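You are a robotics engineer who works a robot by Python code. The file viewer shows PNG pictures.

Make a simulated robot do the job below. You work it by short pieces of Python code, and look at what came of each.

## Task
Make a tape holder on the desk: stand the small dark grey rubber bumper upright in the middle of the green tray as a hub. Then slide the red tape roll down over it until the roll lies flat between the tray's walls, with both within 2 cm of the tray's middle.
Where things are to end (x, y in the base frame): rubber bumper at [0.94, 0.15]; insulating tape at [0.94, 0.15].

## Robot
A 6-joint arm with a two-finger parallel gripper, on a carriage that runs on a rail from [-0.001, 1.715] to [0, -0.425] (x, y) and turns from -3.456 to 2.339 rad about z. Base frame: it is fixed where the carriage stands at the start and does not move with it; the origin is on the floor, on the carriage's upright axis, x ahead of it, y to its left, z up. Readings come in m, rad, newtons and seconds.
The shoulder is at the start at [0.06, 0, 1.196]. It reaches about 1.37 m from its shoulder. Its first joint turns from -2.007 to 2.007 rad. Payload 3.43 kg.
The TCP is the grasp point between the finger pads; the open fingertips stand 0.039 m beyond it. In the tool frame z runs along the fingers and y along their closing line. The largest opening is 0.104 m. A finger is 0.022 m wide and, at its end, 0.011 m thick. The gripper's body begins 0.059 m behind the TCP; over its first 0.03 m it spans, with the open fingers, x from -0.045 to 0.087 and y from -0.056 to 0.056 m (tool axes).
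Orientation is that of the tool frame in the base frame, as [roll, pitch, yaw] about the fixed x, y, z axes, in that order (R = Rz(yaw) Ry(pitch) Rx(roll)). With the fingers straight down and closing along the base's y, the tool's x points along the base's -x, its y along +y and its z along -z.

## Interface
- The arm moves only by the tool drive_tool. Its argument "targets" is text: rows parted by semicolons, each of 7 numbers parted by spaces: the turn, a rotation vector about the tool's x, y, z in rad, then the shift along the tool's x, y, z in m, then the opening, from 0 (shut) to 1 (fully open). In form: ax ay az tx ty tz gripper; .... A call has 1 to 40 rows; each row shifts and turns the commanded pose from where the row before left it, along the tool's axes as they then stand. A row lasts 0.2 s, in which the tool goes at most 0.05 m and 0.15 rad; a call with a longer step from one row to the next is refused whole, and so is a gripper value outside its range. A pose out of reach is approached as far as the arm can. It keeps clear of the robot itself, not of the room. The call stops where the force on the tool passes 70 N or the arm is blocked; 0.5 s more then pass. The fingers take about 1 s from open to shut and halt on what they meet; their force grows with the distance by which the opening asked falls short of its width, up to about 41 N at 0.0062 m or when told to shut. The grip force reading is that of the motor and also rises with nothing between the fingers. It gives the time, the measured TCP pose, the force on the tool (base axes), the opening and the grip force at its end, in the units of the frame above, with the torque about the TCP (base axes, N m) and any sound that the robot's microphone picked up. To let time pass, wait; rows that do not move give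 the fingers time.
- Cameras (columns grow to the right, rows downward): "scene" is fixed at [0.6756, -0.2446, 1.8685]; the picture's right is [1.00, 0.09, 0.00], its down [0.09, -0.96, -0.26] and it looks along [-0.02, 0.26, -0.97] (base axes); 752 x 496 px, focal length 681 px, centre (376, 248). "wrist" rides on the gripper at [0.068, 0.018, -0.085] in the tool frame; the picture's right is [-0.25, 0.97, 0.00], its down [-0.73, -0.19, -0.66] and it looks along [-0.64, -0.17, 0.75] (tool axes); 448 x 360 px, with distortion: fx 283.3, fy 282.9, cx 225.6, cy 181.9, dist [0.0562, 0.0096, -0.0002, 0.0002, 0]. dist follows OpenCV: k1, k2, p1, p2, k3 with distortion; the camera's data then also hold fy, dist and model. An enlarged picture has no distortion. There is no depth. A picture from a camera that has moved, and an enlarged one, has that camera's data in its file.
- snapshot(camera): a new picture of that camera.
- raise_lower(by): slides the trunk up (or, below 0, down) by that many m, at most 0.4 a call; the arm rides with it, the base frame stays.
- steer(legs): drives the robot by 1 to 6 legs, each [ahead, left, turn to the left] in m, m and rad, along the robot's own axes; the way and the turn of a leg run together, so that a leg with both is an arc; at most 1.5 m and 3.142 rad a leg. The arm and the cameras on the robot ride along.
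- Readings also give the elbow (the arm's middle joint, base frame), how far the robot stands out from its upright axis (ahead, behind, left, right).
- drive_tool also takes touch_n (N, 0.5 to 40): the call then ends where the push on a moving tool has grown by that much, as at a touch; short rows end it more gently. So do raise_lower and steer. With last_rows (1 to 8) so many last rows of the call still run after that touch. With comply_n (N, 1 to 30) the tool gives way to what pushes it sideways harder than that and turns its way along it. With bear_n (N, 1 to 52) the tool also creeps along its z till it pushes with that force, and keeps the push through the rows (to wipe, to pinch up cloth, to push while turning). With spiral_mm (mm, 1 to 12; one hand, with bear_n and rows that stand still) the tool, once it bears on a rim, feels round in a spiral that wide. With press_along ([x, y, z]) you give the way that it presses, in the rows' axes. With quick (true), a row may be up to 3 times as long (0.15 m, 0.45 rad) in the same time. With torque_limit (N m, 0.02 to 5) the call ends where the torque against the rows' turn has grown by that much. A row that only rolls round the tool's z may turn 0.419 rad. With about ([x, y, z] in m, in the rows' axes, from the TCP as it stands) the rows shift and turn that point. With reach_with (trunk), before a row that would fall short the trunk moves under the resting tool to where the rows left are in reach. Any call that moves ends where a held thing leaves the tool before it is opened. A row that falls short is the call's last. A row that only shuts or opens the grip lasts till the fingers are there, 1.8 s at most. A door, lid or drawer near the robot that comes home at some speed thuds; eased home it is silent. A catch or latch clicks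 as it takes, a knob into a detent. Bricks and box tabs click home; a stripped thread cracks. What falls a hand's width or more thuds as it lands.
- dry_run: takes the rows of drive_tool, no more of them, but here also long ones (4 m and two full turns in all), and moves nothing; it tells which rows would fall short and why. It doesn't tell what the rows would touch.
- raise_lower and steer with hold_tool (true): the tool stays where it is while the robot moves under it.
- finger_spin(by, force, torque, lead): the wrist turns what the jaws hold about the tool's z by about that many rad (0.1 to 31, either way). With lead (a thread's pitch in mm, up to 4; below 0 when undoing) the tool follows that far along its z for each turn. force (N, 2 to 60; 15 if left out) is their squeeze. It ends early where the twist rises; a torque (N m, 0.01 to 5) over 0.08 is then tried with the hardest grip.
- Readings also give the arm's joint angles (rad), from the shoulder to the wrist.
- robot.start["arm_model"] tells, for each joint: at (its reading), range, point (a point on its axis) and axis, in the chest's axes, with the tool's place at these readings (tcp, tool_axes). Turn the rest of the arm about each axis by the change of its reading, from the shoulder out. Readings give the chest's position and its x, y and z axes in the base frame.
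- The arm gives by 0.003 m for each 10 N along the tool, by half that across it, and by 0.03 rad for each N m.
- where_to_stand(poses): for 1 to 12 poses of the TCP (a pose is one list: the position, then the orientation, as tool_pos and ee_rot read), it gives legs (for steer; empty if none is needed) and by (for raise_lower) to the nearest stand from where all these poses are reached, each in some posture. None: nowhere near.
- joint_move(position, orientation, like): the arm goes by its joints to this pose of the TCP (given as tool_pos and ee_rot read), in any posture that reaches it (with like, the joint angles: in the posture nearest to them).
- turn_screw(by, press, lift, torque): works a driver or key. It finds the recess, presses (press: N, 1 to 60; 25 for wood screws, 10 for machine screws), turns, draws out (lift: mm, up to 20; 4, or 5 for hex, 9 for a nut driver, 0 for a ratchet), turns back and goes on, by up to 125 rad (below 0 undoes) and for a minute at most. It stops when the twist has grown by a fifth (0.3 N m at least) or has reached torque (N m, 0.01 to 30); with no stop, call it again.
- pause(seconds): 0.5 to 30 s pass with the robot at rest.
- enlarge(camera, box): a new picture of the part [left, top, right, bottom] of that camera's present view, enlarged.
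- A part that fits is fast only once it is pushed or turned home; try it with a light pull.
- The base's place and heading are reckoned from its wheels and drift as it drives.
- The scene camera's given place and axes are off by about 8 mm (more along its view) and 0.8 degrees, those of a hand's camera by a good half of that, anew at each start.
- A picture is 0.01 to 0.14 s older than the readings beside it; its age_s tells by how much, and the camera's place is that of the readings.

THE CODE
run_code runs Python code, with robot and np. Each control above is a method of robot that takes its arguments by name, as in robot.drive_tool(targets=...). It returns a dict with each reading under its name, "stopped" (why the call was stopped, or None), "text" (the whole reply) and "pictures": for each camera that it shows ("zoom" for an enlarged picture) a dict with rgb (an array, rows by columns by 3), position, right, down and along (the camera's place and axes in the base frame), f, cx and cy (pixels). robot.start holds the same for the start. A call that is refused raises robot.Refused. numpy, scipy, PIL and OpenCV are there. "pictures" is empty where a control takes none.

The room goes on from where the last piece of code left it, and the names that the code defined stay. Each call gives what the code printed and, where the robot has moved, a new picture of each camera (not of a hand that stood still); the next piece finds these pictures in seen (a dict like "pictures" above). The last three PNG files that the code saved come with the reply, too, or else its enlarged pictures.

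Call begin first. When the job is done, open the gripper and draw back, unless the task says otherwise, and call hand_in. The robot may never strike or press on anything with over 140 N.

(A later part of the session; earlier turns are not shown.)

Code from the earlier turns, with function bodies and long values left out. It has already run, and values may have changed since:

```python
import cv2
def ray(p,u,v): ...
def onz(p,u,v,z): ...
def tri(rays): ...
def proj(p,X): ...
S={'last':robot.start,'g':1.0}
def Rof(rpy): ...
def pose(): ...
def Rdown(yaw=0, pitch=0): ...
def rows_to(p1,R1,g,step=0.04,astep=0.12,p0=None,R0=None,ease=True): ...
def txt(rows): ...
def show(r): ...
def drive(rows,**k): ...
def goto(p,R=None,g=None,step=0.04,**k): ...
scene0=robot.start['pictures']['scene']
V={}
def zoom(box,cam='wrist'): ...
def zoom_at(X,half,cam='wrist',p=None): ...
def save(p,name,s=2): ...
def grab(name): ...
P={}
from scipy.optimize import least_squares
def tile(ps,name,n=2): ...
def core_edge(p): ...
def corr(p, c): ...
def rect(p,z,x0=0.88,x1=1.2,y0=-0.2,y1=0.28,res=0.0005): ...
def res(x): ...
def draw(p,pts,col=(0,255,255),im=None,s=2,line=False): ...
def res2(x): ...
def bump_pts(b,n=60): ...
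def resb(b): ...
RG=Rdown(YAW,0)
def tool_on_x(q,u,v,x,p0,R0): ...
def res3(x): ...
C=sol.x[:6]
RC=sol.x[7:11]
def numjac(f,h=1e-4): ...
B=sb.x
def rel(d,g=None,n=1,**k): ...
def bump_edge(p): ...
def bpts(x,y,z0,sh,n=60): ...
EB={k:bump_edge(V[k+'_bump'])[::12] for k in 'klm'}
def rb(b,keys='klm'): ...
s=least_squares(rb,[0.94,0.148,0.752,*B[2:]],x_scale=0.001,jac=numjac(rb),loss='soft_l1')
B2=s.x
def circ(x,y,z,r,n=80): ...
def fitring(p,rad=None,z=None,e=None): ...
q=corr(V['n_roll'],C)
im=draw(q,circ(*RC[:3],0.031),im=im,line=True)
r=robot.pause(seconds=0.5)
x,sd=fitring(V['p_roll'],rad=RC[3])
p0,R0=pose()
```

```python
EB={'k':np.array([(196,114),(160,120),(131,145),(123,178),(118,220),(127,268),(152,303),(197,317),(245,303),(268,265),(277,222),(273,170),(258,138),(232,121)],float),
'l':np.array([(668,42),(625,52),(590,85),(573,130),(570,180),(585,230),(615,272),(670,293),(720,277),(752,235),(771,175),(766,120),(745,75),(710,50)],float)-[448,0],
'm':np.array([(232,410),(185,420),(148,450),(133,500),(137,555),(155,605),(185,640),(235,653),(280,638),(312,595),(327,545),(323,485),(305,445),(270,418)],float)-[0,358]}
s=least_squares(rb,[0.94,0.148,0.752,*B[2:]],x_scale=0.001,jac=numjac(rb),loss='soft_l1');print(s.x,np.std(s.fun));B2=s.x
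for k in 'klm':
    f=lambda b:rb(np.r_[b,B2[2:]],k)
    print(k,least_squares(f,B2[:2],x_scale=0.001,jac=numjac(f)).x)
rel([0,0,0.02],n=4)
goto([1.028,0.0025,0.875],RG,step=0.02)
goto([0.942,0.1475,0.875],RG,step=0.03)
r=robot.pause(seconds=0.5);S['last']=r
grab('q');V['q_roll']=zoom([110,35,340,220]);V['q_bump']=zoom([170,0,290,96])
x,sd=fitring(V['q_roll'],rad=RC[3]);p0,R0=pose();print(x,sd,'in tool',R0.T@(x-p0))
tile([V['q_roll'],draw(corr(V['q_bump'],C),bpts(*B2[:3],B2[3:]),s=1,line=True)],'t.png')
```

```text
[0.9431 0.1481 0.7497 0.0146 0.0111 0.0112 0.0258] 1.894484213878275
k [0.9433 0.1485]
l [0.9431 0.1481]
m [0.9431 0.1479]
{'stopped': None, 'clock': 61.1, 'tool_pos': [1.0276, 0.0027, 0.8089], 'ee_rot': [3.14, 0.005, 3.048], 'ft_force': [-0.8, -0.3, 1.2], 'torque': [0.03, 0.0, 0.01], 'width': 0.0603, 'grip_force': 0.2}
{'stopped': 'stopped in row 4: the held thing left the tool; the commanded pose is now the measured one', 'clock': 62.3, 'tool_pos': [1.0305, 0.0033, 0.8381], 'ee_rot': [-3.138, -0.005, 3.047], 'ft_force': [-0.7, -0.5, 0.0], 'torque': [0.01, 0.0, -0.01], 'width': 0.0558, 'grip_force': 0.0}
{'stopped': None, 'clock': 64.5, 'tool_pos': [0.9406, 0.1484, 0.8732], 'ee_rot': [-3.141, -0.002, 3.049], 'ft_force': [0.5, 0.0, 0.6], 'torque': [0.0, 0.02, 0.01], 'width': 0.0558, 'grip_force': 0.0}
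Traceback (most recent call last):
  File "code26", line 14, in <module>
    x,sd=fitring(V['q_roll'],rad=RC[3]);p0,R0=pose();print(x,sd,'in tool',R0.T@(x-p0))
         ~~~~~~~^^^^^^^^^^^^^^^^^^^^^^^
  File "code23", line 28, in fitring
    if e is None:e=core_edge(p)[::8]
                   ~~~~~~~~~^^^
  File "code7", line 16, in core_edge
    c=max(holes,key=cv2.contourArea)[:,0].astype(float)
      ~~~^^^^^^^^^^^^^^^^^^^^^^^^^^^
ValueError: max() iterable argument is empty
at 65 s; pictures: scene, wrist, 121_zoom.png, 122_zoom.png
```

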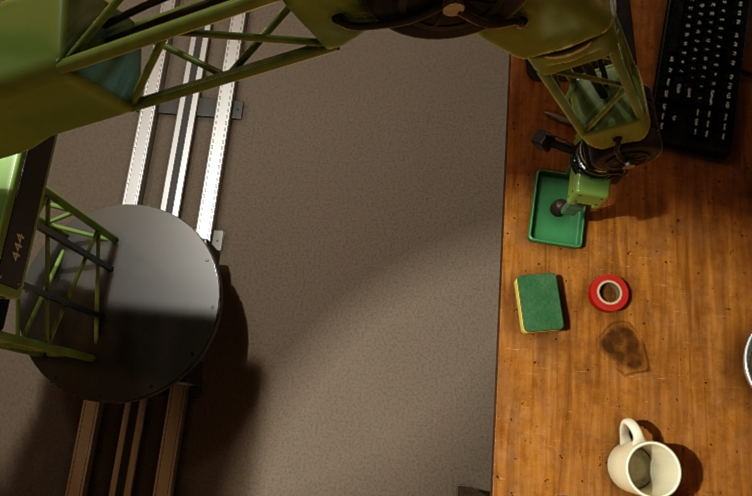

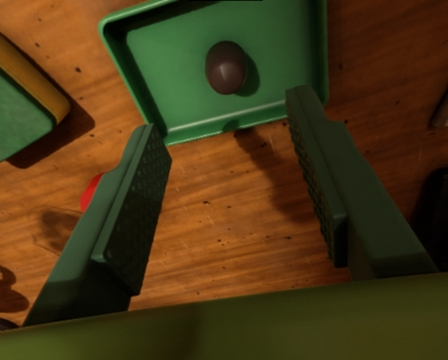

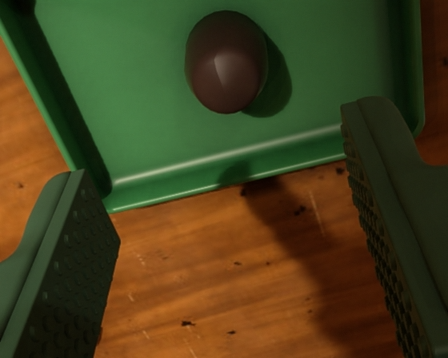

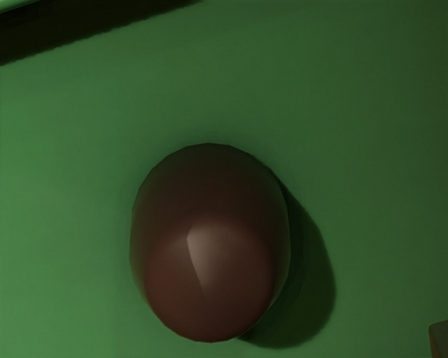

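```python
def must(r):
    if r['stopped']:raise RuntimeError(r['stopped'])
    return r
must(goto([1.027,0.004,0.875],RG,0.76,step=0.03))
must(goto([1.027,0.004,0.83],RG,0.76,step=0.015))
r=robot.pause(seconds=0.5);S['last']=r
grab('r');V['r_roll']=zoom_at([RC[0],RC[1]+0.002,0.76],80)
print(fitring(V['r_roll'],z=RC[2]),fitring(V['r_roll'],rad=RC[3]))
tile([V['n_roll'],V['r_roll']],'t.png')
```

```text
{'stopped': None, 'clock': 67.1, 'tool_pos': [1.0284, 0.0037, 0.8759], 'ee_rot': [3.141, 0.006, 3.047], 'ft_force': [0.1, -0.8, 0.4], 'torque': [-0.04, -0.01, -0.01], 'width': 0.079, 'grip_force': 0.0}
{'stopped': None, 'clock': 68.6, 'tool_pos': [1.0252, 0.0035, 0.8307], 'ee_rot': [-3.139, -0.004, 3.047], 'ft_force': [0.4, 0.5, -1.1], 'torque': [0.01, 0.02, -0.01], 'width': 0.079, 'grip_force': 0.1}
(array([1.0264, 0.004 , 0.0206]), np.float64(0.06662214602716955)) (array([1.0263, 0.004 , 0.7674]), np.float64(0.06656072103133524))
at 69 s; pictures: scene, wrist, t.png
```

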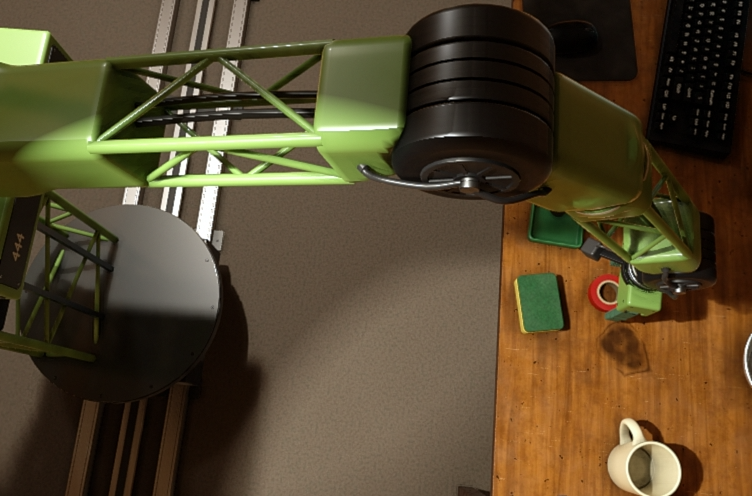

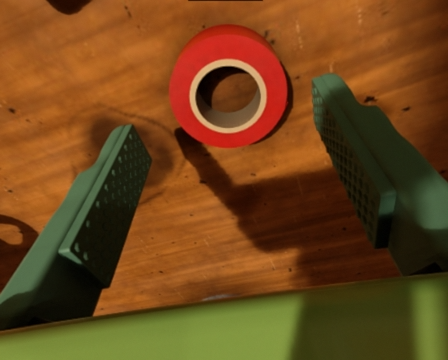

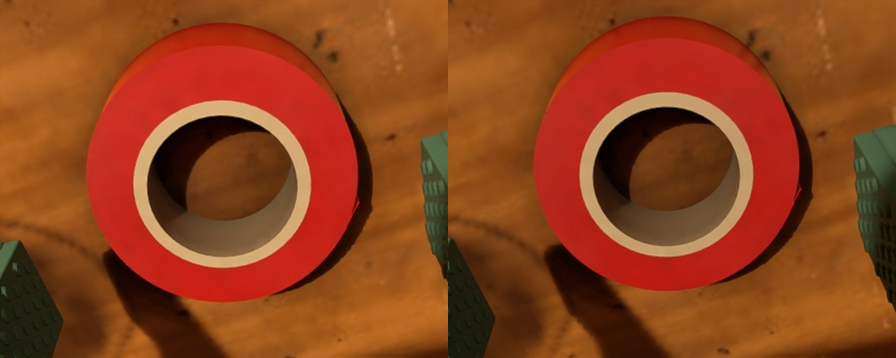

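```python
must(goto([1.0268,0.004,0.81],RG,0.71,step=0.008))
must(goto([1.0268,0.004,0.792],RG,0.71,step=0.004,touch_n=4))
r=rel([0,0,-0.014],n=14,touch_n=3)
r=robot.pause(seconds=0.5);S['last']=r;show(r)
grab('s');V['s_roll']=zoom([110,40,340,225])
x,sd=fitring(V['s_roll'],rad=RC[3]);p0,R0=pose();print(x,sd,'in tool',R0.T@(x-p0))
save(V['s_roll'],'t.png')
```

```text
{'stopped': None, 'clock': 70.6, 'tool_pos': [1.0277, 0.0042, 0.8087], 'ee_rot': [-3.139, -0.004, 3.047], 'ft_force': [0.4, -0.5, 0.8], 'torque': [-0.01, -0.01, -0.03], 'width': 0.0739, 'grip_force': 0.1}
{'stopped': None, 'clock': 72.3, 'tool_pos': [1.0272, 0.0044, 0.7922], 'ee_rot': [3.137, 0.001, 3.047], 'ft_force': [1.0, 0.6, -0.8], 'torque': [-0.03, 0.0, -0.01], 'width': 0.0739, 'grip_force': 0.0}
{'stopped': "stopped in row 10: the force on the tool changed by as much as was asked; the commanded pose now lies on the row's line, as far along as the tool got", 'clock': 74.8, 'tool_pos': [1.0261, 0.0041, 0.7841], 'ee_rot': [3.137, 0.001, 3.047], 'ft_force': [0.4, -0.1, 0.3], 'torque': [0.02, 0.02, -0.05], 'width': 0.0739, 'grip_force': 0.1}
{'stopped': None, 'clock': 75.3, 'tool_pos': [1.0261, 0.004, 0.7841], 'ee_rot': [3.137, 0.001, 3.047], 'ft_force': [0.3, -0.1, 1.1], 'torque': [-0.01, -0.01, 0.0], 'width': 0.0739, 'grip_force': 0.1}
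[1.0263 0.0044 0.7668] 0.06379862844133416 in tool [-0.0001  0.0004  0.0173]
at 75 s; pictures: scene, wrist, t.png
```

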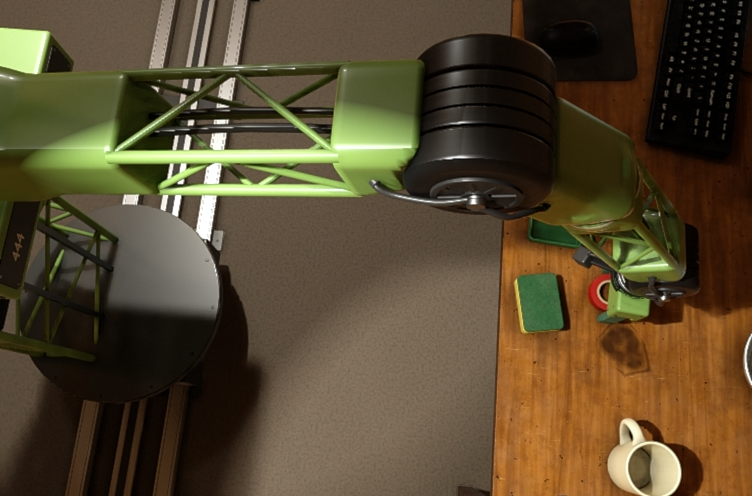

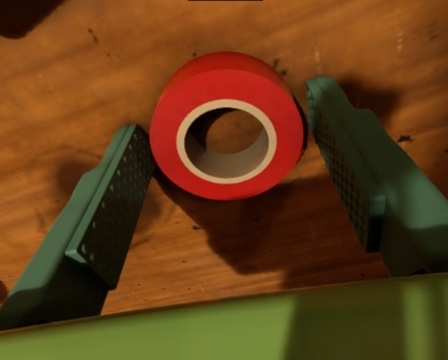

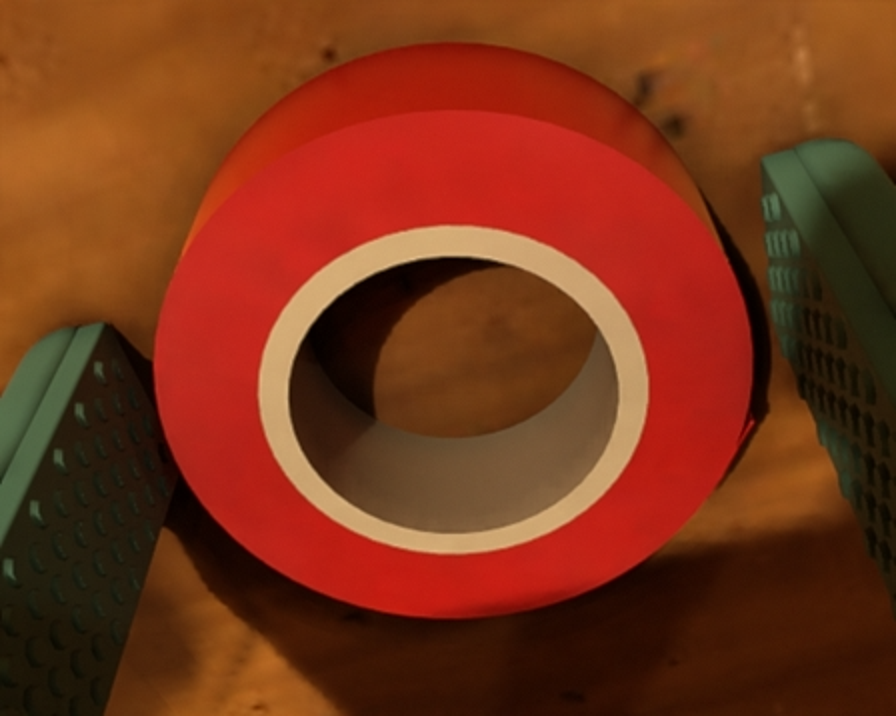

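```python
must(drive([[0,0,0,0,0,0,g] for g in(0.67,0.63,0.59,0.55,0.52,0.51,0.51,0.51)]))
def inhand(name=None):
    z=zoom([110,40,340,225]);x,sd=fitring(z,rad=RC[3]);p0,R0=pose()
    if name:V[name]=z
    print('ring',x,round(sd,3),'in tool',R0.T@(x-p0),'w',S['last']['width'],S['last']['grip_force']);return x
def wait(s):
    r=robot.pause(seconds=s);S['last']=r;return r
inhand('t0')
must(rel([0,0,0.005],n=5));inhand('t1')
for i in range(3):
    r=wait(1.5);print(r['ft_force']);inhand('t2')
tile([V['t0'],V['t2']],'t.png')
```

```text
{'stopped': None, 'clock': 77.5, 'tool_pos': [1.0262, 0.004, 0.7839], 'ee_rot': [3.137, 0.001, 3.047], 'ft_force': [0.1, 0.1, -0.4], 'torque': [-0.02, 0.01, 0.02], 'width': 0.0608, 'grip_force': 38.5}
ring [1.0263 0.003  0.7667] 0.061 in tool [-0.0001 -0.0011  0.0172] w 0.0608 38.5
{'stopped': None, 'clock': 78.8, 'tool_pos': [1.0272, 0.0039, 0.7885], 'ee_rot': [3.137, 0.001, 3.047], 'ft_force': [-0.5, 0.6, -0.5], 'torque': [-0.02, 0.02, -0.04], 'width': 0.0608, 'grip_force': 38.8}
ring [1.0276 0.0053 0.7712] 0.061 in tool [-0.0003  0.0013  0.0173] w 0.0608 38.8
[0.9, 0.8, 0.1]
ring [1.0276 0.005  0.7713] 0.061 in tool [-0.0003  0.0012  0.0174] w 0.0608 38.8
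[0.5, -0.6, -0.5]
ring [1.0276 0.005  0.7714] 0.062 in tool [-0.0002  0.0012  0.0173] w 0.0608 38.5
[0.6, -0.5, 0.8]
ring [1.0276 0.005  0.7713] 0.061 in tool [-0.0002  0.0012  0.0174] w 0.0608 38.7
at 83 s; pictures: scene, wrist, t.png
```

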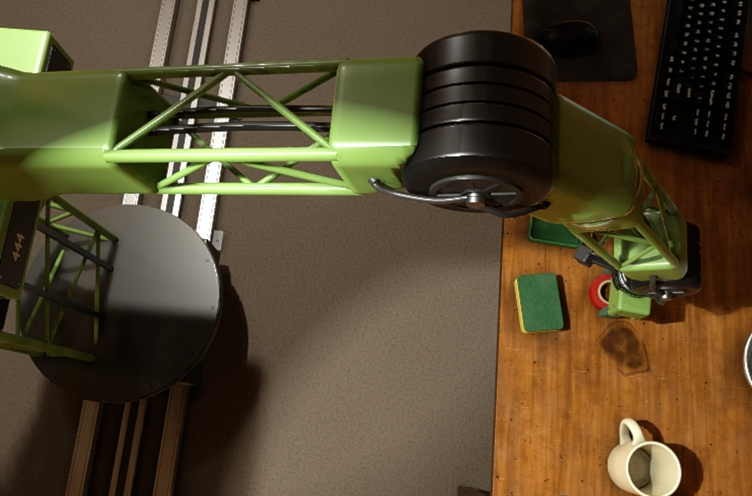

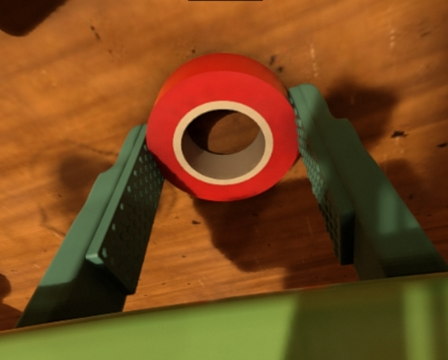

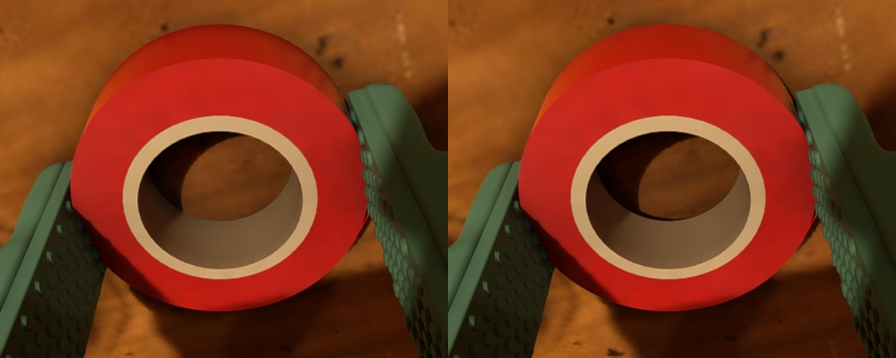

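```python
for k in P:
    if k in V:
        pp,RR=P[k];q=V[k];Rc=np.array([q['right'],q['down'],q['along']]).T
        print(k,RR.T@(q['position']-pp),(RR.T@Rc)[:,2],(RR.T@Rc)[:,0])
for k in('t0','t1','t2'):
    q=V[k];print(k,q['position'],q['along'],q['cx'],q['cy'],cv2.fitEllipse(core_edge(q).astype(np.float32)))
def held():
    assert S['last']['grip_force']>20 and S['last']['width']>0.059,'grip lost'
must(rel([0,0,0.012],n=6));held();wait(1);inhand();held()
```

```text
b [ 0.0679  0.0175 -0.0864] [-0.6365 -0.1664  0.753 ] [-0.252   0.9677  0.0008]
a [ 0.0676  0.0199 -0.0868] [-0.6357 -0.1642  0.7543] [-0.2517  0.9678 -0.0014]
c [ 0.0673  0.0181 -0.0846] [-0.6367 -0.1661  0.753 ] [-0.253   0.9674 -0.0005]
d [ 0.0683  0.018  -0.0854] [-0.6353 -0.167   0.7541] [-0.2538  0.9673  0.0003]
e [ 0.0667  0.0182 -0.0846] [-0.6369 -0.165   0.7531] [-0.2525  0.9676 -0.0016]
f [ 0.0685  0.0171 -0.0836] [-0.6365 -0.1664  0.7531] [-0.2537  0.9673 -0.0008]
g [ 0.0683  0.017  -0.0834] [-0.6356 -0.1664  0.7538] [-0.2537  0.9673 -0.0005]
h [ 0.0683  0.0179 -0.0852] [-0.6356 -0.1664  0.7538] [-0.2546  0.967  -0.0014]
i [ 0.0675  0.0175 -0.0846] [-0.6349 -0.1661  0.7546] [-0.2534  0.9674 -0.0004]
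j [ 0.0695  0.0196 -0.0845] [-0.6336 -0.1682  0.7551] [-0.2545  0.9671  0.0017]
k [ 0.0688  0.0187 -0.0853] [-0.6364 -0.1686  0.7527] [-0.255   0.9669  0.0011]
l [ 0.0684  0.0175 -0.0846] [-0.6365 -0.1673  0.7529] [-0.2531  0.9674  0.001 ]
m [ 0.0676  0.0181 -0.0849] [-0.6365 -0.165   0.7534] [-0.2523  0.9676 -0.0013]
n [ 0.0667  0.0185 -0.086 ] [-0.6361 -0.1668  0.7535] [-0.255   0.967  -0.0012]
o [ 0.0684  0.018  -0.0865] [-0.6355 -0.1684  0.7535] [-0.2541  0.9672  0.0018]
p [ 0.068   0.0178 -0.0839] [-0.6347 -0.168   0.7543] [-0.2545  0.9671  0.0012]
q [ 0.0688  0.0183 -0.0852] [-0.6345 -0.1671  0.7546] [-0.2548  0.967  -0.0001]
r [ 0.0678  0.0159 -0.0842] [-0.636  -0.1661  0.7537] [-0.254   0.9672 -0.0013]
s [ 0.0681  0.0162 -0.0855] [-0.6362 -0.1665  0.7534] [-0.2541  0.9672 -0.0008]
t0 [0.9597 0.0262 0.8694] [ 0.6187 -0.2225 -0.7535] 225.1 274.0 ((219.60369873046875, 196.8888397216797), (166.44009399414062, 197.9351806640625), 90.59796905517578)
t1 [0.9611 0.0283 0.8739] [ 0.6186 -0.2214 -0.7539] 225.1 274.0 ((219.599609375, 196.88917541503906), (166.4664764404297, 197.9391326904297), 90.55946350097656)
t2 [0.9611 0.0281 0.8741] [ 0.6185 -0.2214 -0.754 ] 225.1 274.0 ((219.60250854492188, 196.89137268066406), (166.4566650390625, 197.9125518798828), 90.55828094482422)
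{'stopped': None, 'clock': 84.9, 'tool_pos': [1.0254, 0.0039, 0.8015], 'ee_rot': [3.137, 0.001, 3.047], 'ft_force': [-0.5, -0.4, 0.1], 'torque': [0.02, -0.01, -0.02], 'width': 0.0608, 'grip_force': 38.2}
ring [1.026  0.0051 0.7838] 0.059 in tool [-0.0005  0.0012  0.0173] w 0.0608 38.8
at 86 s; pictures: scene, wrist, 151_zoom.png
```

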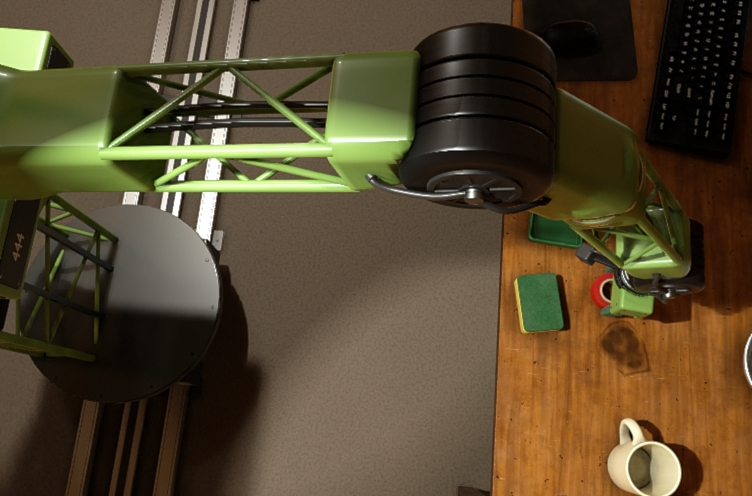

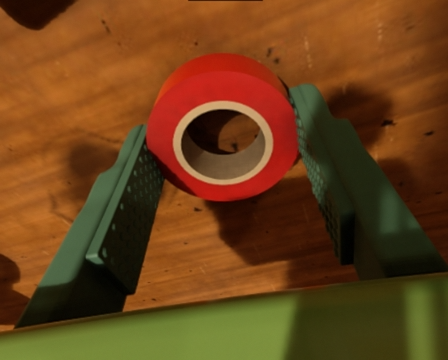

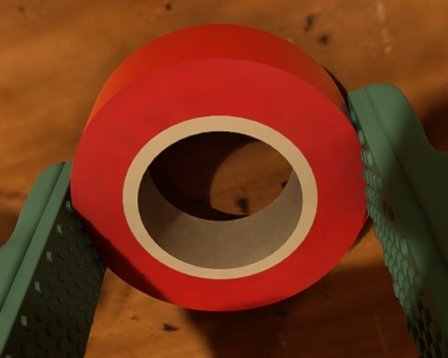

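```python
must(rel([0,0,0.02],n=6));held();inhand()
must(rel([0,0,0.025],n=7));held();inhand()
must(goto([0.943,0.148,0.847],RG,step=0.012));held();wait(0.6)
inhand('u_roll');grab('u')
V['u_z']=zoom([165,5,285,101])
tile([V['u_roll'],draw(corr(V['u_z'],C),bpts(*B2[:3],B2[3:]),s=1,line=True)],'t.png')
```

```text
{'stopped': None, 'clock': 87.5, 'tool_pos': [1.0253, 0.0034, 0.8208], 'ee_rot': [3.137, 0.001, 3.047], 'ft_force': [0.2, 0.3, 0.1], 'torque': [-0.02, 0.0, 0.02], 'width': 0.0608, 'grip_force': 39.1}
ring [1.0255 0.0038 0.804 ] 0.059 in tool [-0.0002  0.0003  0.0168] w 0.0608 39.1
{'stopped': None, 'clock': 89.3, 'tool_pos': [1.0249, 0.0041, 0.8459], 'ee_rot': [3.137, 0.001, 3.047], 'ft_force': [0.2, -0.6, 0.0], 'torque': [0.01, -0.02, 0.03], 'width': 0.0608, 'grip_force': 38.9}
ring [1.0261 0.0042 0.8286] 0.06 in tool [-0.0012  0.0001  0.0173] w 0.0608 38.9
{'stopped': None, 'clock': 92.9, 'tool_pos': [0.9471, 0.1479, 0.8473], 'ee_rot': [3.137, 0.001, 3.047], 'ft_force': [-0.7, -0.5, -0.9], 'torque': [0.0, -0.04, -0.01], 'width': 0.0608, 'grip_force': 38.4}
ring [0.9462 0.1485 0.8301] 0.064 in tool [0.0011 0.0005 0.017 ] w 0.0608 38.6
at 93 s; pictures: scene, wrist, t.png
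```

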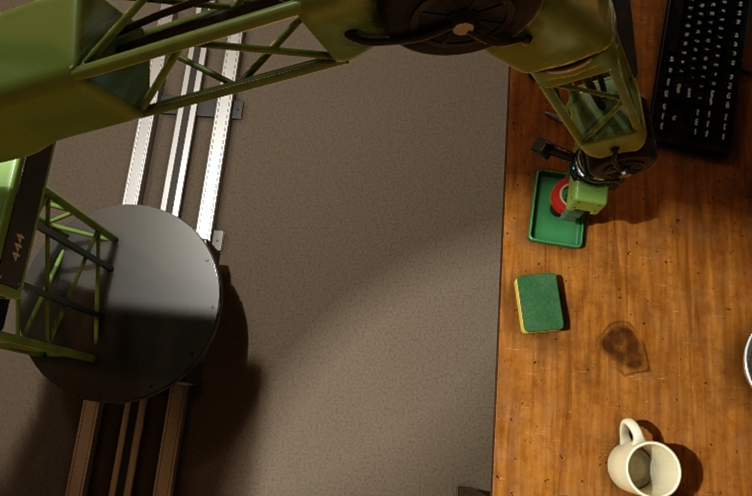

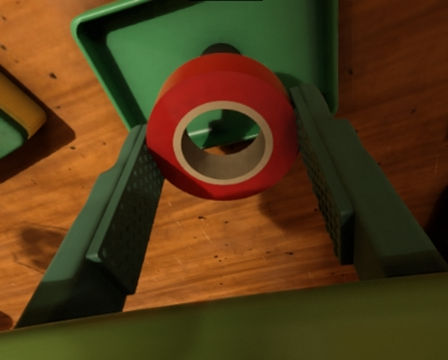

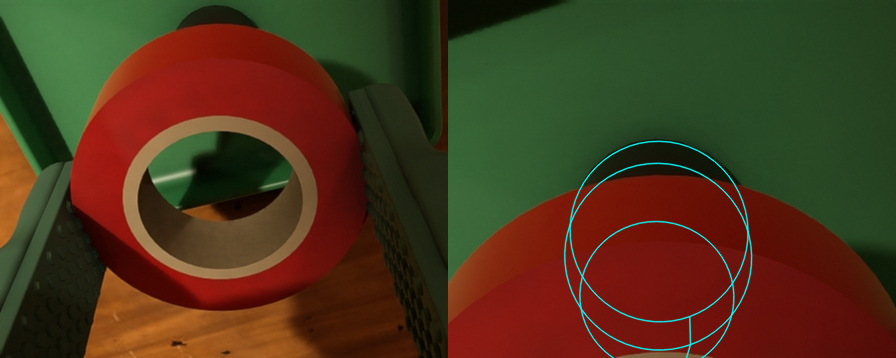

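```python
must(rel([-0.0037,-0.0002,0],n=2))
must(rel([0,0,-0.029],n=10,touch_n=3));held();wait(0.6)
x=inhand('v_roll');grab('v')
z=zoom([165,85,285,181]);V['v_z']=z
q=corr(z,C)
im=draw(q,bpts(*B2[:3],B2[3:]),line=True)
tile([cv2.resize(np.clip(z['rgb']*1.8,0,255).astype(np.uint8),None,fx=2,fy=2),im],'t.png')
```

```text
{'stopped': None, 'clock': 94.0, 'tool_pos': [0.9431, 0.1477, 0.8485], 'ee_rot': [3.137, 0.003, 3.047], 'ft_force': [-0.8, 0.4, -0.6], 'torque': [0.02, -0.01, -0.01], 'width': 0.0608, 'grip_force': 38.3}
{'stopped': None, 'clock': 96.4, 'tool_pos': [0.9403, 0.1466, 0.8168], 'ee_rot': [3.137, 0.001, 3.047], 'ft_force': [0.3, 0.1, -0.5], 'torque': [0.03, 0.04, -0.02], 'width': 0.0608, 'grip_force': 38.8}
ring [0.9411 0.1483 0.8007] 0.058 in tool [-0.0006  0.0016  0.016 ] w 0.0608 38.6
at 97 s; pictures: scene, wrist, t.png
```

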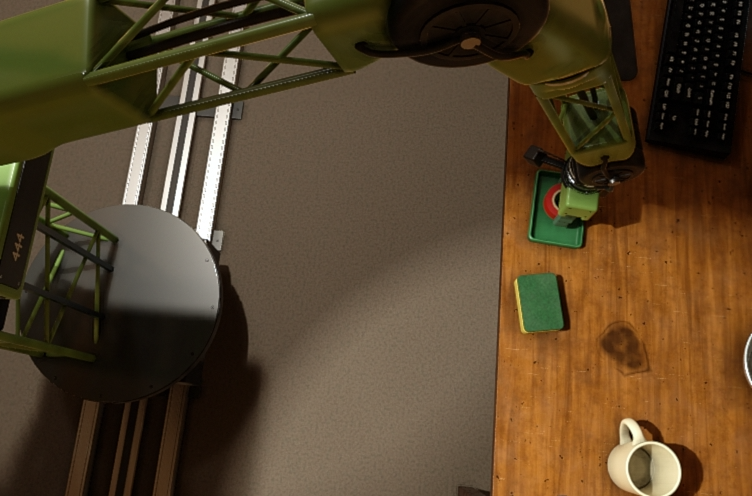

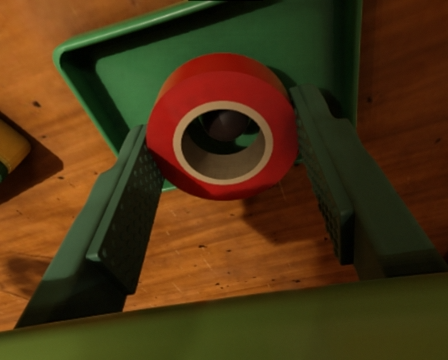

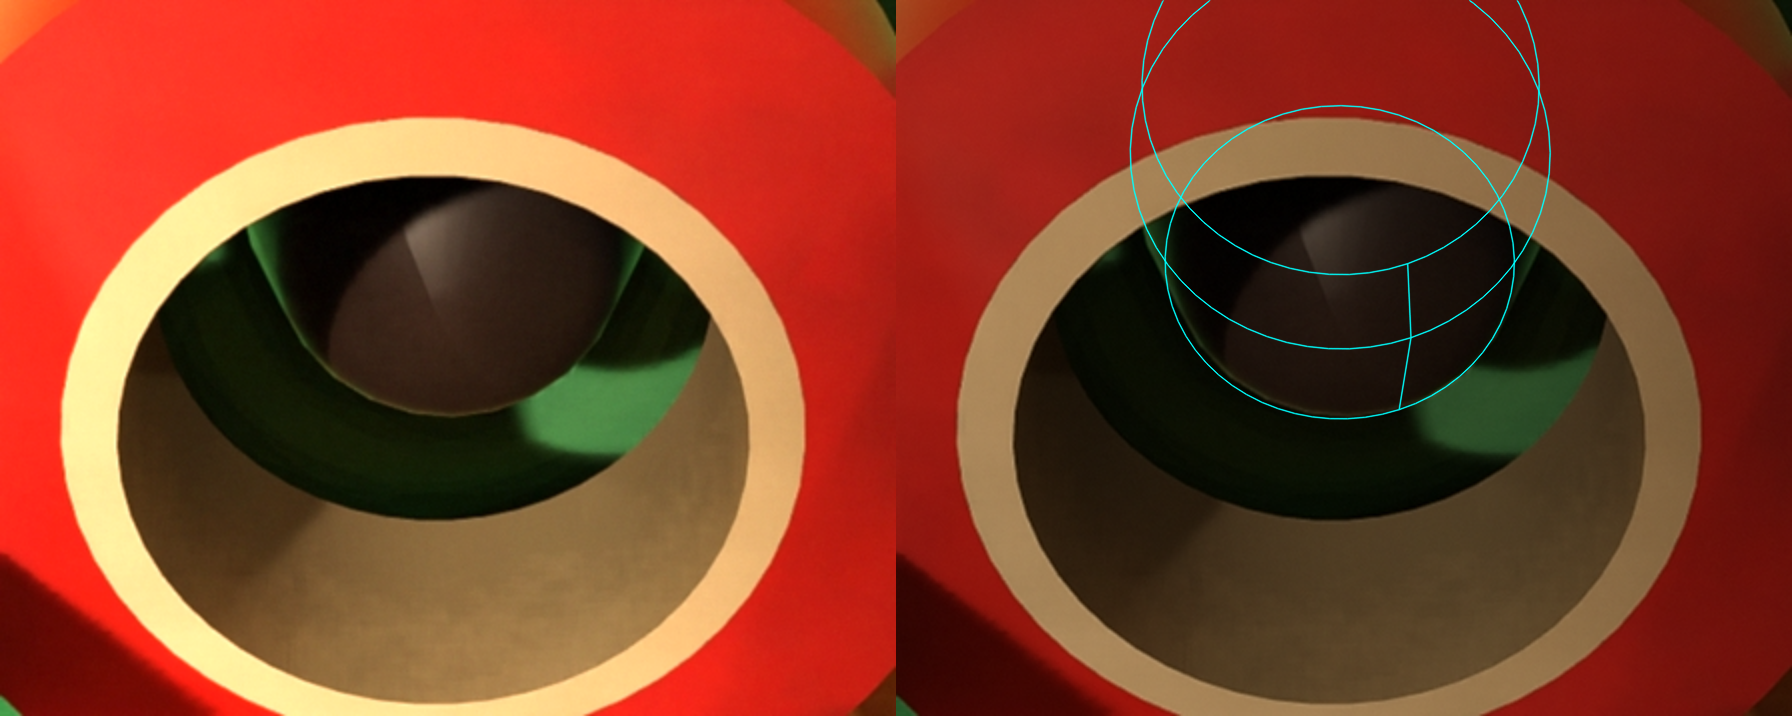

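```python
must(rel([0.0007,0.0002,0]))
r=rel([0,0,-0.016],n=12,touch_n=3);held();wait(0.6);print(S['last']['ft_force'])
x=inhand('w_roll');grab('w')
z=zoom([165,85,285,181]);V['w_z']=z
q=corr(z,C)
im=draw(q,bpts(*B2[:3],B2[3:]),line=True)
tile([cv2.resize(np.clip(z['rgb']*1.8,0,255).astype(np.uint8),None,fx=2,fy=2),im],'t.png')
```

```text
{'stopped': None, 'clock': 97.7, 'tool_pos': [0.9411, 0.1474, 0.8191], 'ee_rot': [3.137, 0.001, 3.047], 'ft_force': [-0.7, -0.2, -0.6], 'torque': [0.02, -0.02, 0.0], 'width': 0.0608, 'grip_force': 38.5}
{'stopped': None, 'clock': 100.3, 'tool_pos': [0.941, 0.1485, 0.8029], 'ee_rot': [3.137, 0.001, 3.047], 'ft_force': [-1.0, 0.2, -0.5], 'torque': [0.0, 0.0, 0.01], 'width': 0.0608, 'grip_force': 39.2}
[-1.0, 0.0, -0.6]
ring [0.9422 0.148  0.7863] 0.067 in tool [-0.0013 -0.0004  0.0166] w 0.0608 38.5
at 101 s; pictures: scene, wrist, t.png
```

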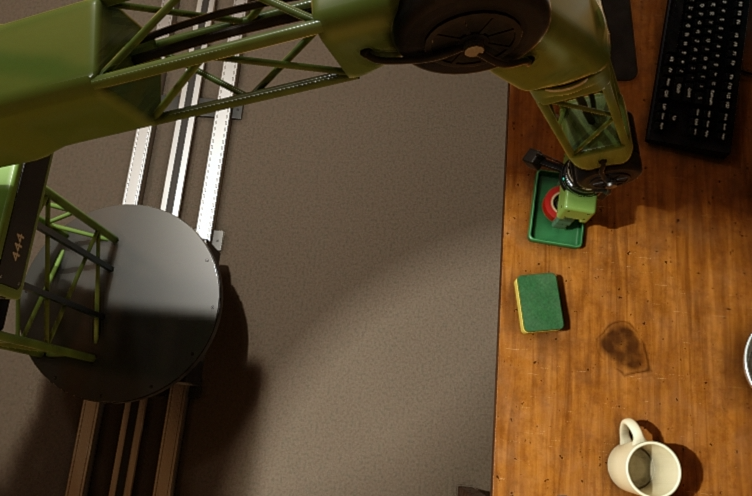

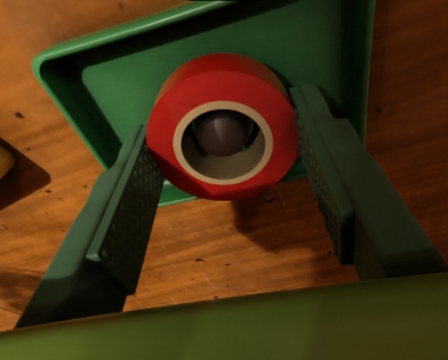

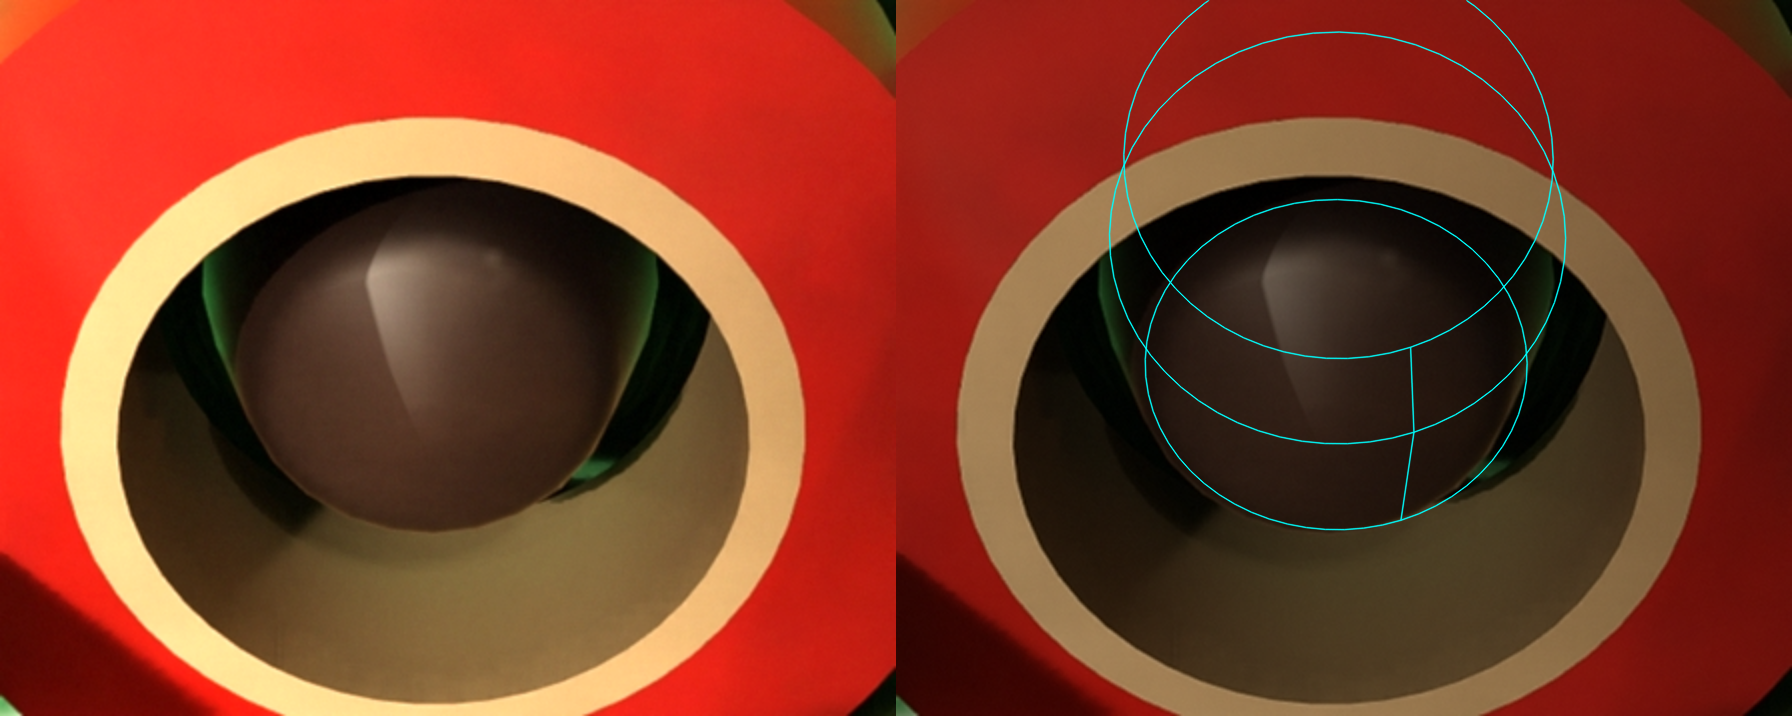

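```python
r=rel([0,0,-0.021],n=21,touch_n=3);held();wait(0.6);print(S['last']['ft_force'])
x=inhand('x_roll');grab('x')
save(V['x_roll'],'t.png')
```

```text
{'stopped': "stopped in row 17: the force on the tool changed by as much as was asked; the commanded pose now lies on the row's line, as far along as the tool got", 'clock': 104.7, 'tool_pos': [0.9427, 0.147, 0.7882], 'ee_rot': [3.137, 0.001, 3.047], 'ft_force': [0.2, 0.3, 0.0], 'torque': [-0.02, -0.02, 0.02], 'width': 0.0608, 'grip_force': 39.2}
[-0.1, -0.3, -0.2]
ring [0.9414 0.149  0.7702] 0.06 in tool [0.0015 0.0018 0.018 ] w 0.0608 38.1
at 105 s; pictures: scene, wrist, t.png
```

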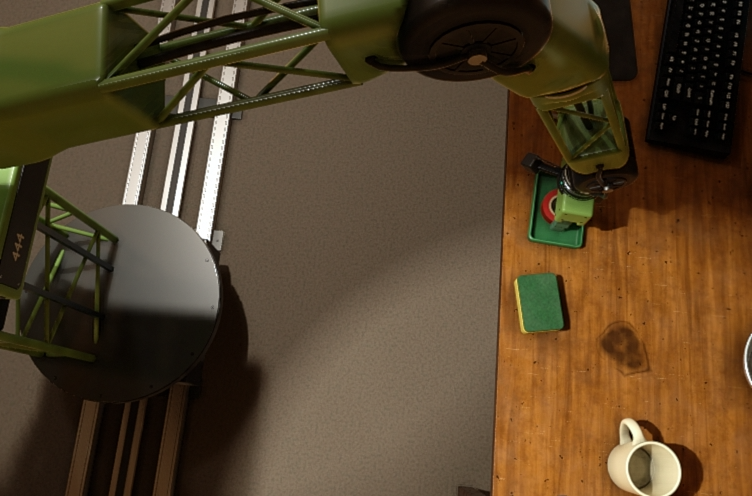

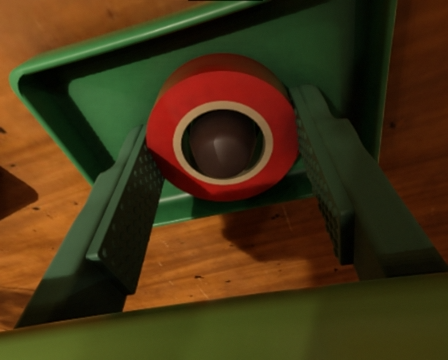

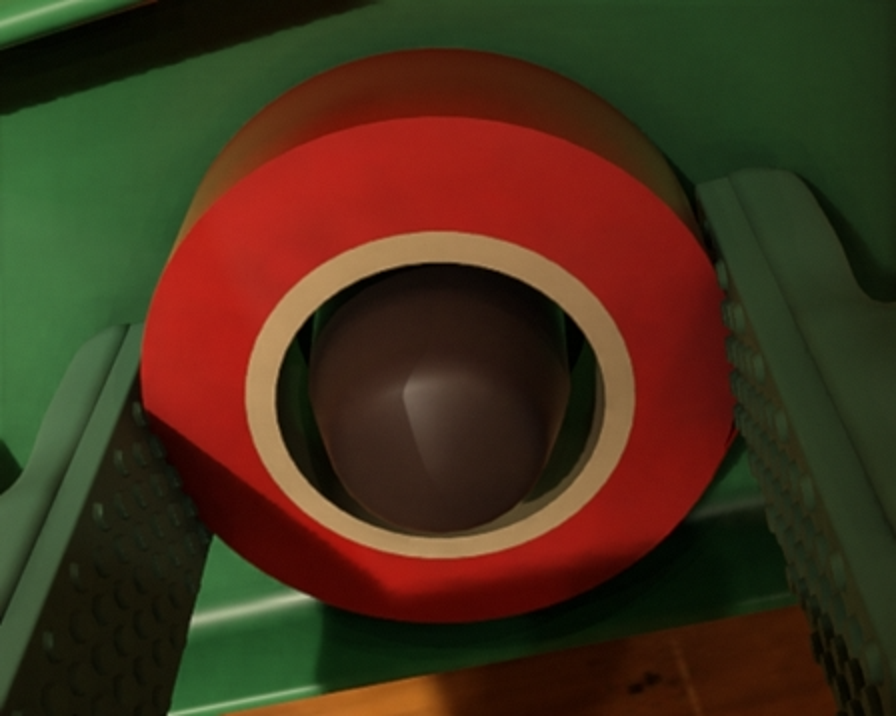

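```python
must(drive([[0,0,0,0,0,0,g] for g in(0.55,0.59,0.63,0.63)]))
must(drive([[0,0,0,0,0,-0.001,0.66],[0,0,0,0,0,-0.001,0.69],[0,0,0,0,0,0,0.69],[0,0,0,0,0,0,0.69]]))
must(rel([0,0,0.03],n=8))
must(rel([0,0,0.05],n=4))
must(goto([0.88,0.148,0.89],RG,1.0,step=0.02));wait(1)
grab('y');V['y_tray']=zoom_at([0.94,0.148,0.76],90);V['y_roll']=zoom_at([0.942,0.148,0.765],45)
tile([V['y_tray'],V['y_roll']],'t.png')
```

```text
{'stopped': None, 'clock': 106.5, 'tool_pos': [0.943, 0.1481, 0.7884], 'ee_rot': [3.137, 0.001, 3.047], 'ft_force': [1.2, 0.6, -0.3], 'torque': [0.0, 0.01, 0.01], 'width': 0.0648, 'grip_force': 0.0}
{'stopped': None, 'clock': 107.5, 'tool_pos': [0.9423, 0.1481, 0.7891], 'ee_rot': [3.137, 0.001, 3.047], 'ft_force': [-0.1, -0.6, -0.5], 'torque': [0.01, -0.03, -0.01], 'width': 0.0716, 'grip_force': 0.0}
{'stopped': None, 'clock': 109.5, 'tool_pos': [0.9414, 0.1484, 0.8199], 'ee_rot': [3.137, 0.001, 3.047], 'ft_force': [-0.1, -0.1, -0.5], 'torque': [0.03, 0.0, 0.01], 'width': 0.0716, 'grip_force': 0.1}
{'stopped': None, 'clock': 110.7, 'tool_pos': [0.9404, 0.1472, 0.8706], 'ee_rot': [3.137, 0.001, 3.047], 'ft_force': [0.1, -0.3, 0.1], 'torque': [0.01, -0.05, 0.02], 'width': 0.0716, 'grip_force': 0.0}
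{'stopped': None, 'clock': 112.3, 'tool_pos': [0.8796, 0.1479, 0.8917], 'ee_rot': [-3.139, 0.005, 3.047], 'ft_force': [-0.2, -0.4, 0.3], 'torque': [-0.02, 0.02, 0.01], 'width': 0.1035, 'grip_force': 0.1}
at 113 s; pictures: scene, wrist, t.png
```

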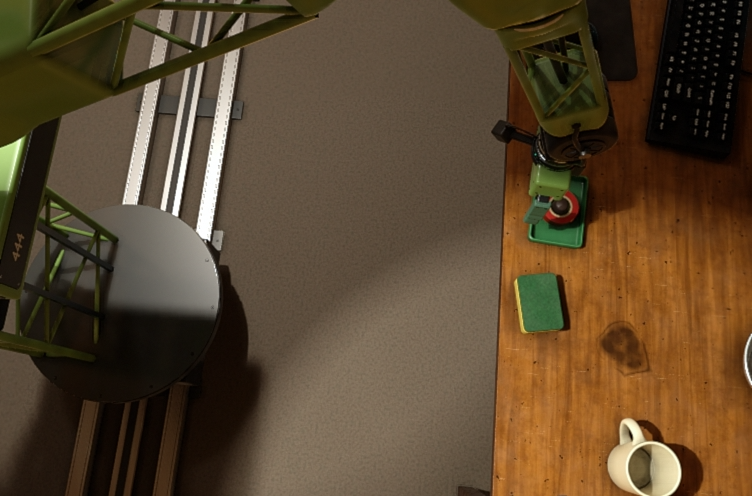

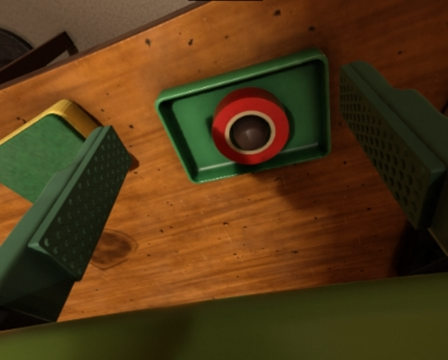

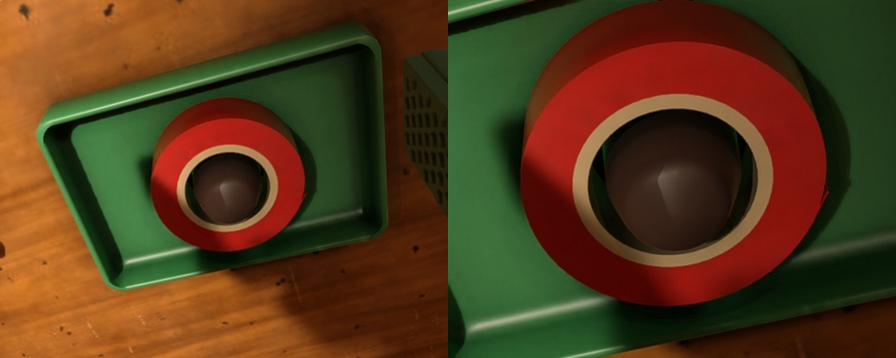

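```python
print('ring',fitring(V['y_roll'],rad=RC[3]))
must(goto([0.62,0.05,1.12],RG,1.0));wait(2)
s1=robot.snapshot(camera='scene')['pictures']['scene']
z=zoom([500,150,680,390],'scene');z2=zoom([505,160,615,258],'scene')
tile([scene0['rgb'][:,480:],s1['rgb'][:,480:]],'cmp.png');save(z2,'z2.png',1)
```

```text
ring (array([0.9408, 0.1478, 0.7711]), np.float64(0.08706611440654986))
{'stopped': None, 'clock': 115.8, 'tool_pos': [0.6194, 0.0512, 1.1169], 'ee_rot': [3.139, -0.001, 3.051], 'ft_force': [-0.9, 0.1, 0.4], 'torque': [-0.03, 0.02, -0.02], 'width': 0.1035, 'grip_force': 0.0}
at 118 s; pictures: scene, wrist, cmp.png, z2.png
```

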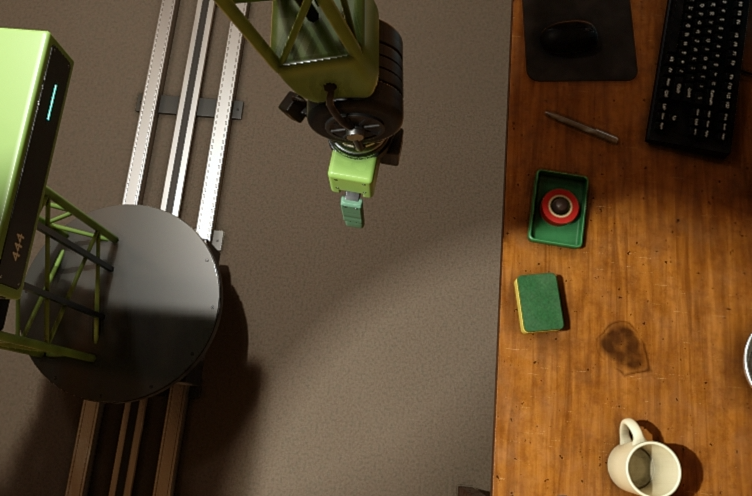

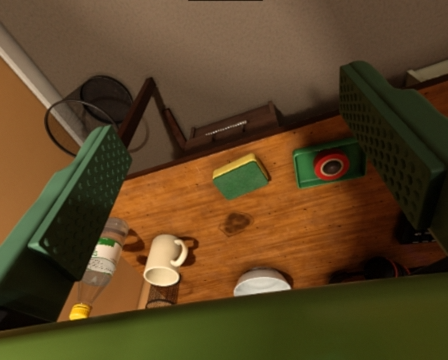

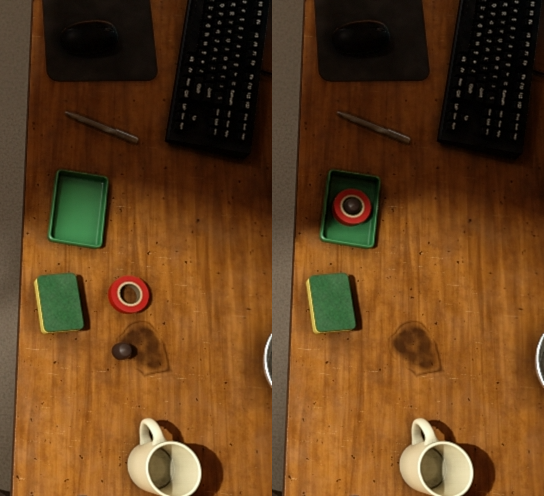

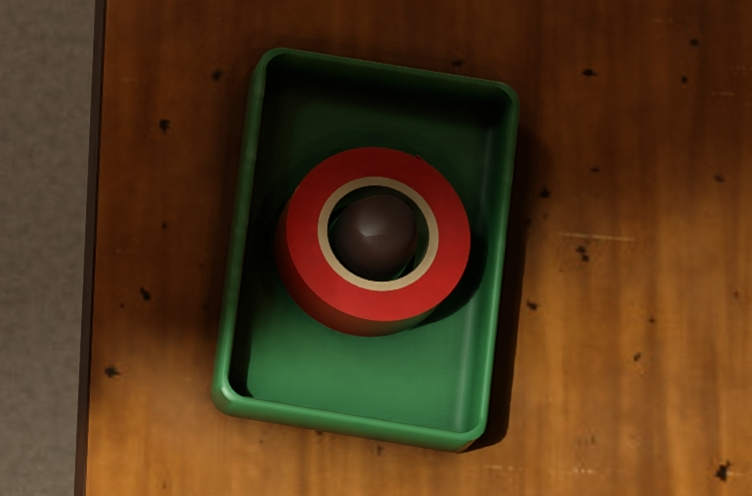

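Request:
hand_in()

```text
Handed in.
```

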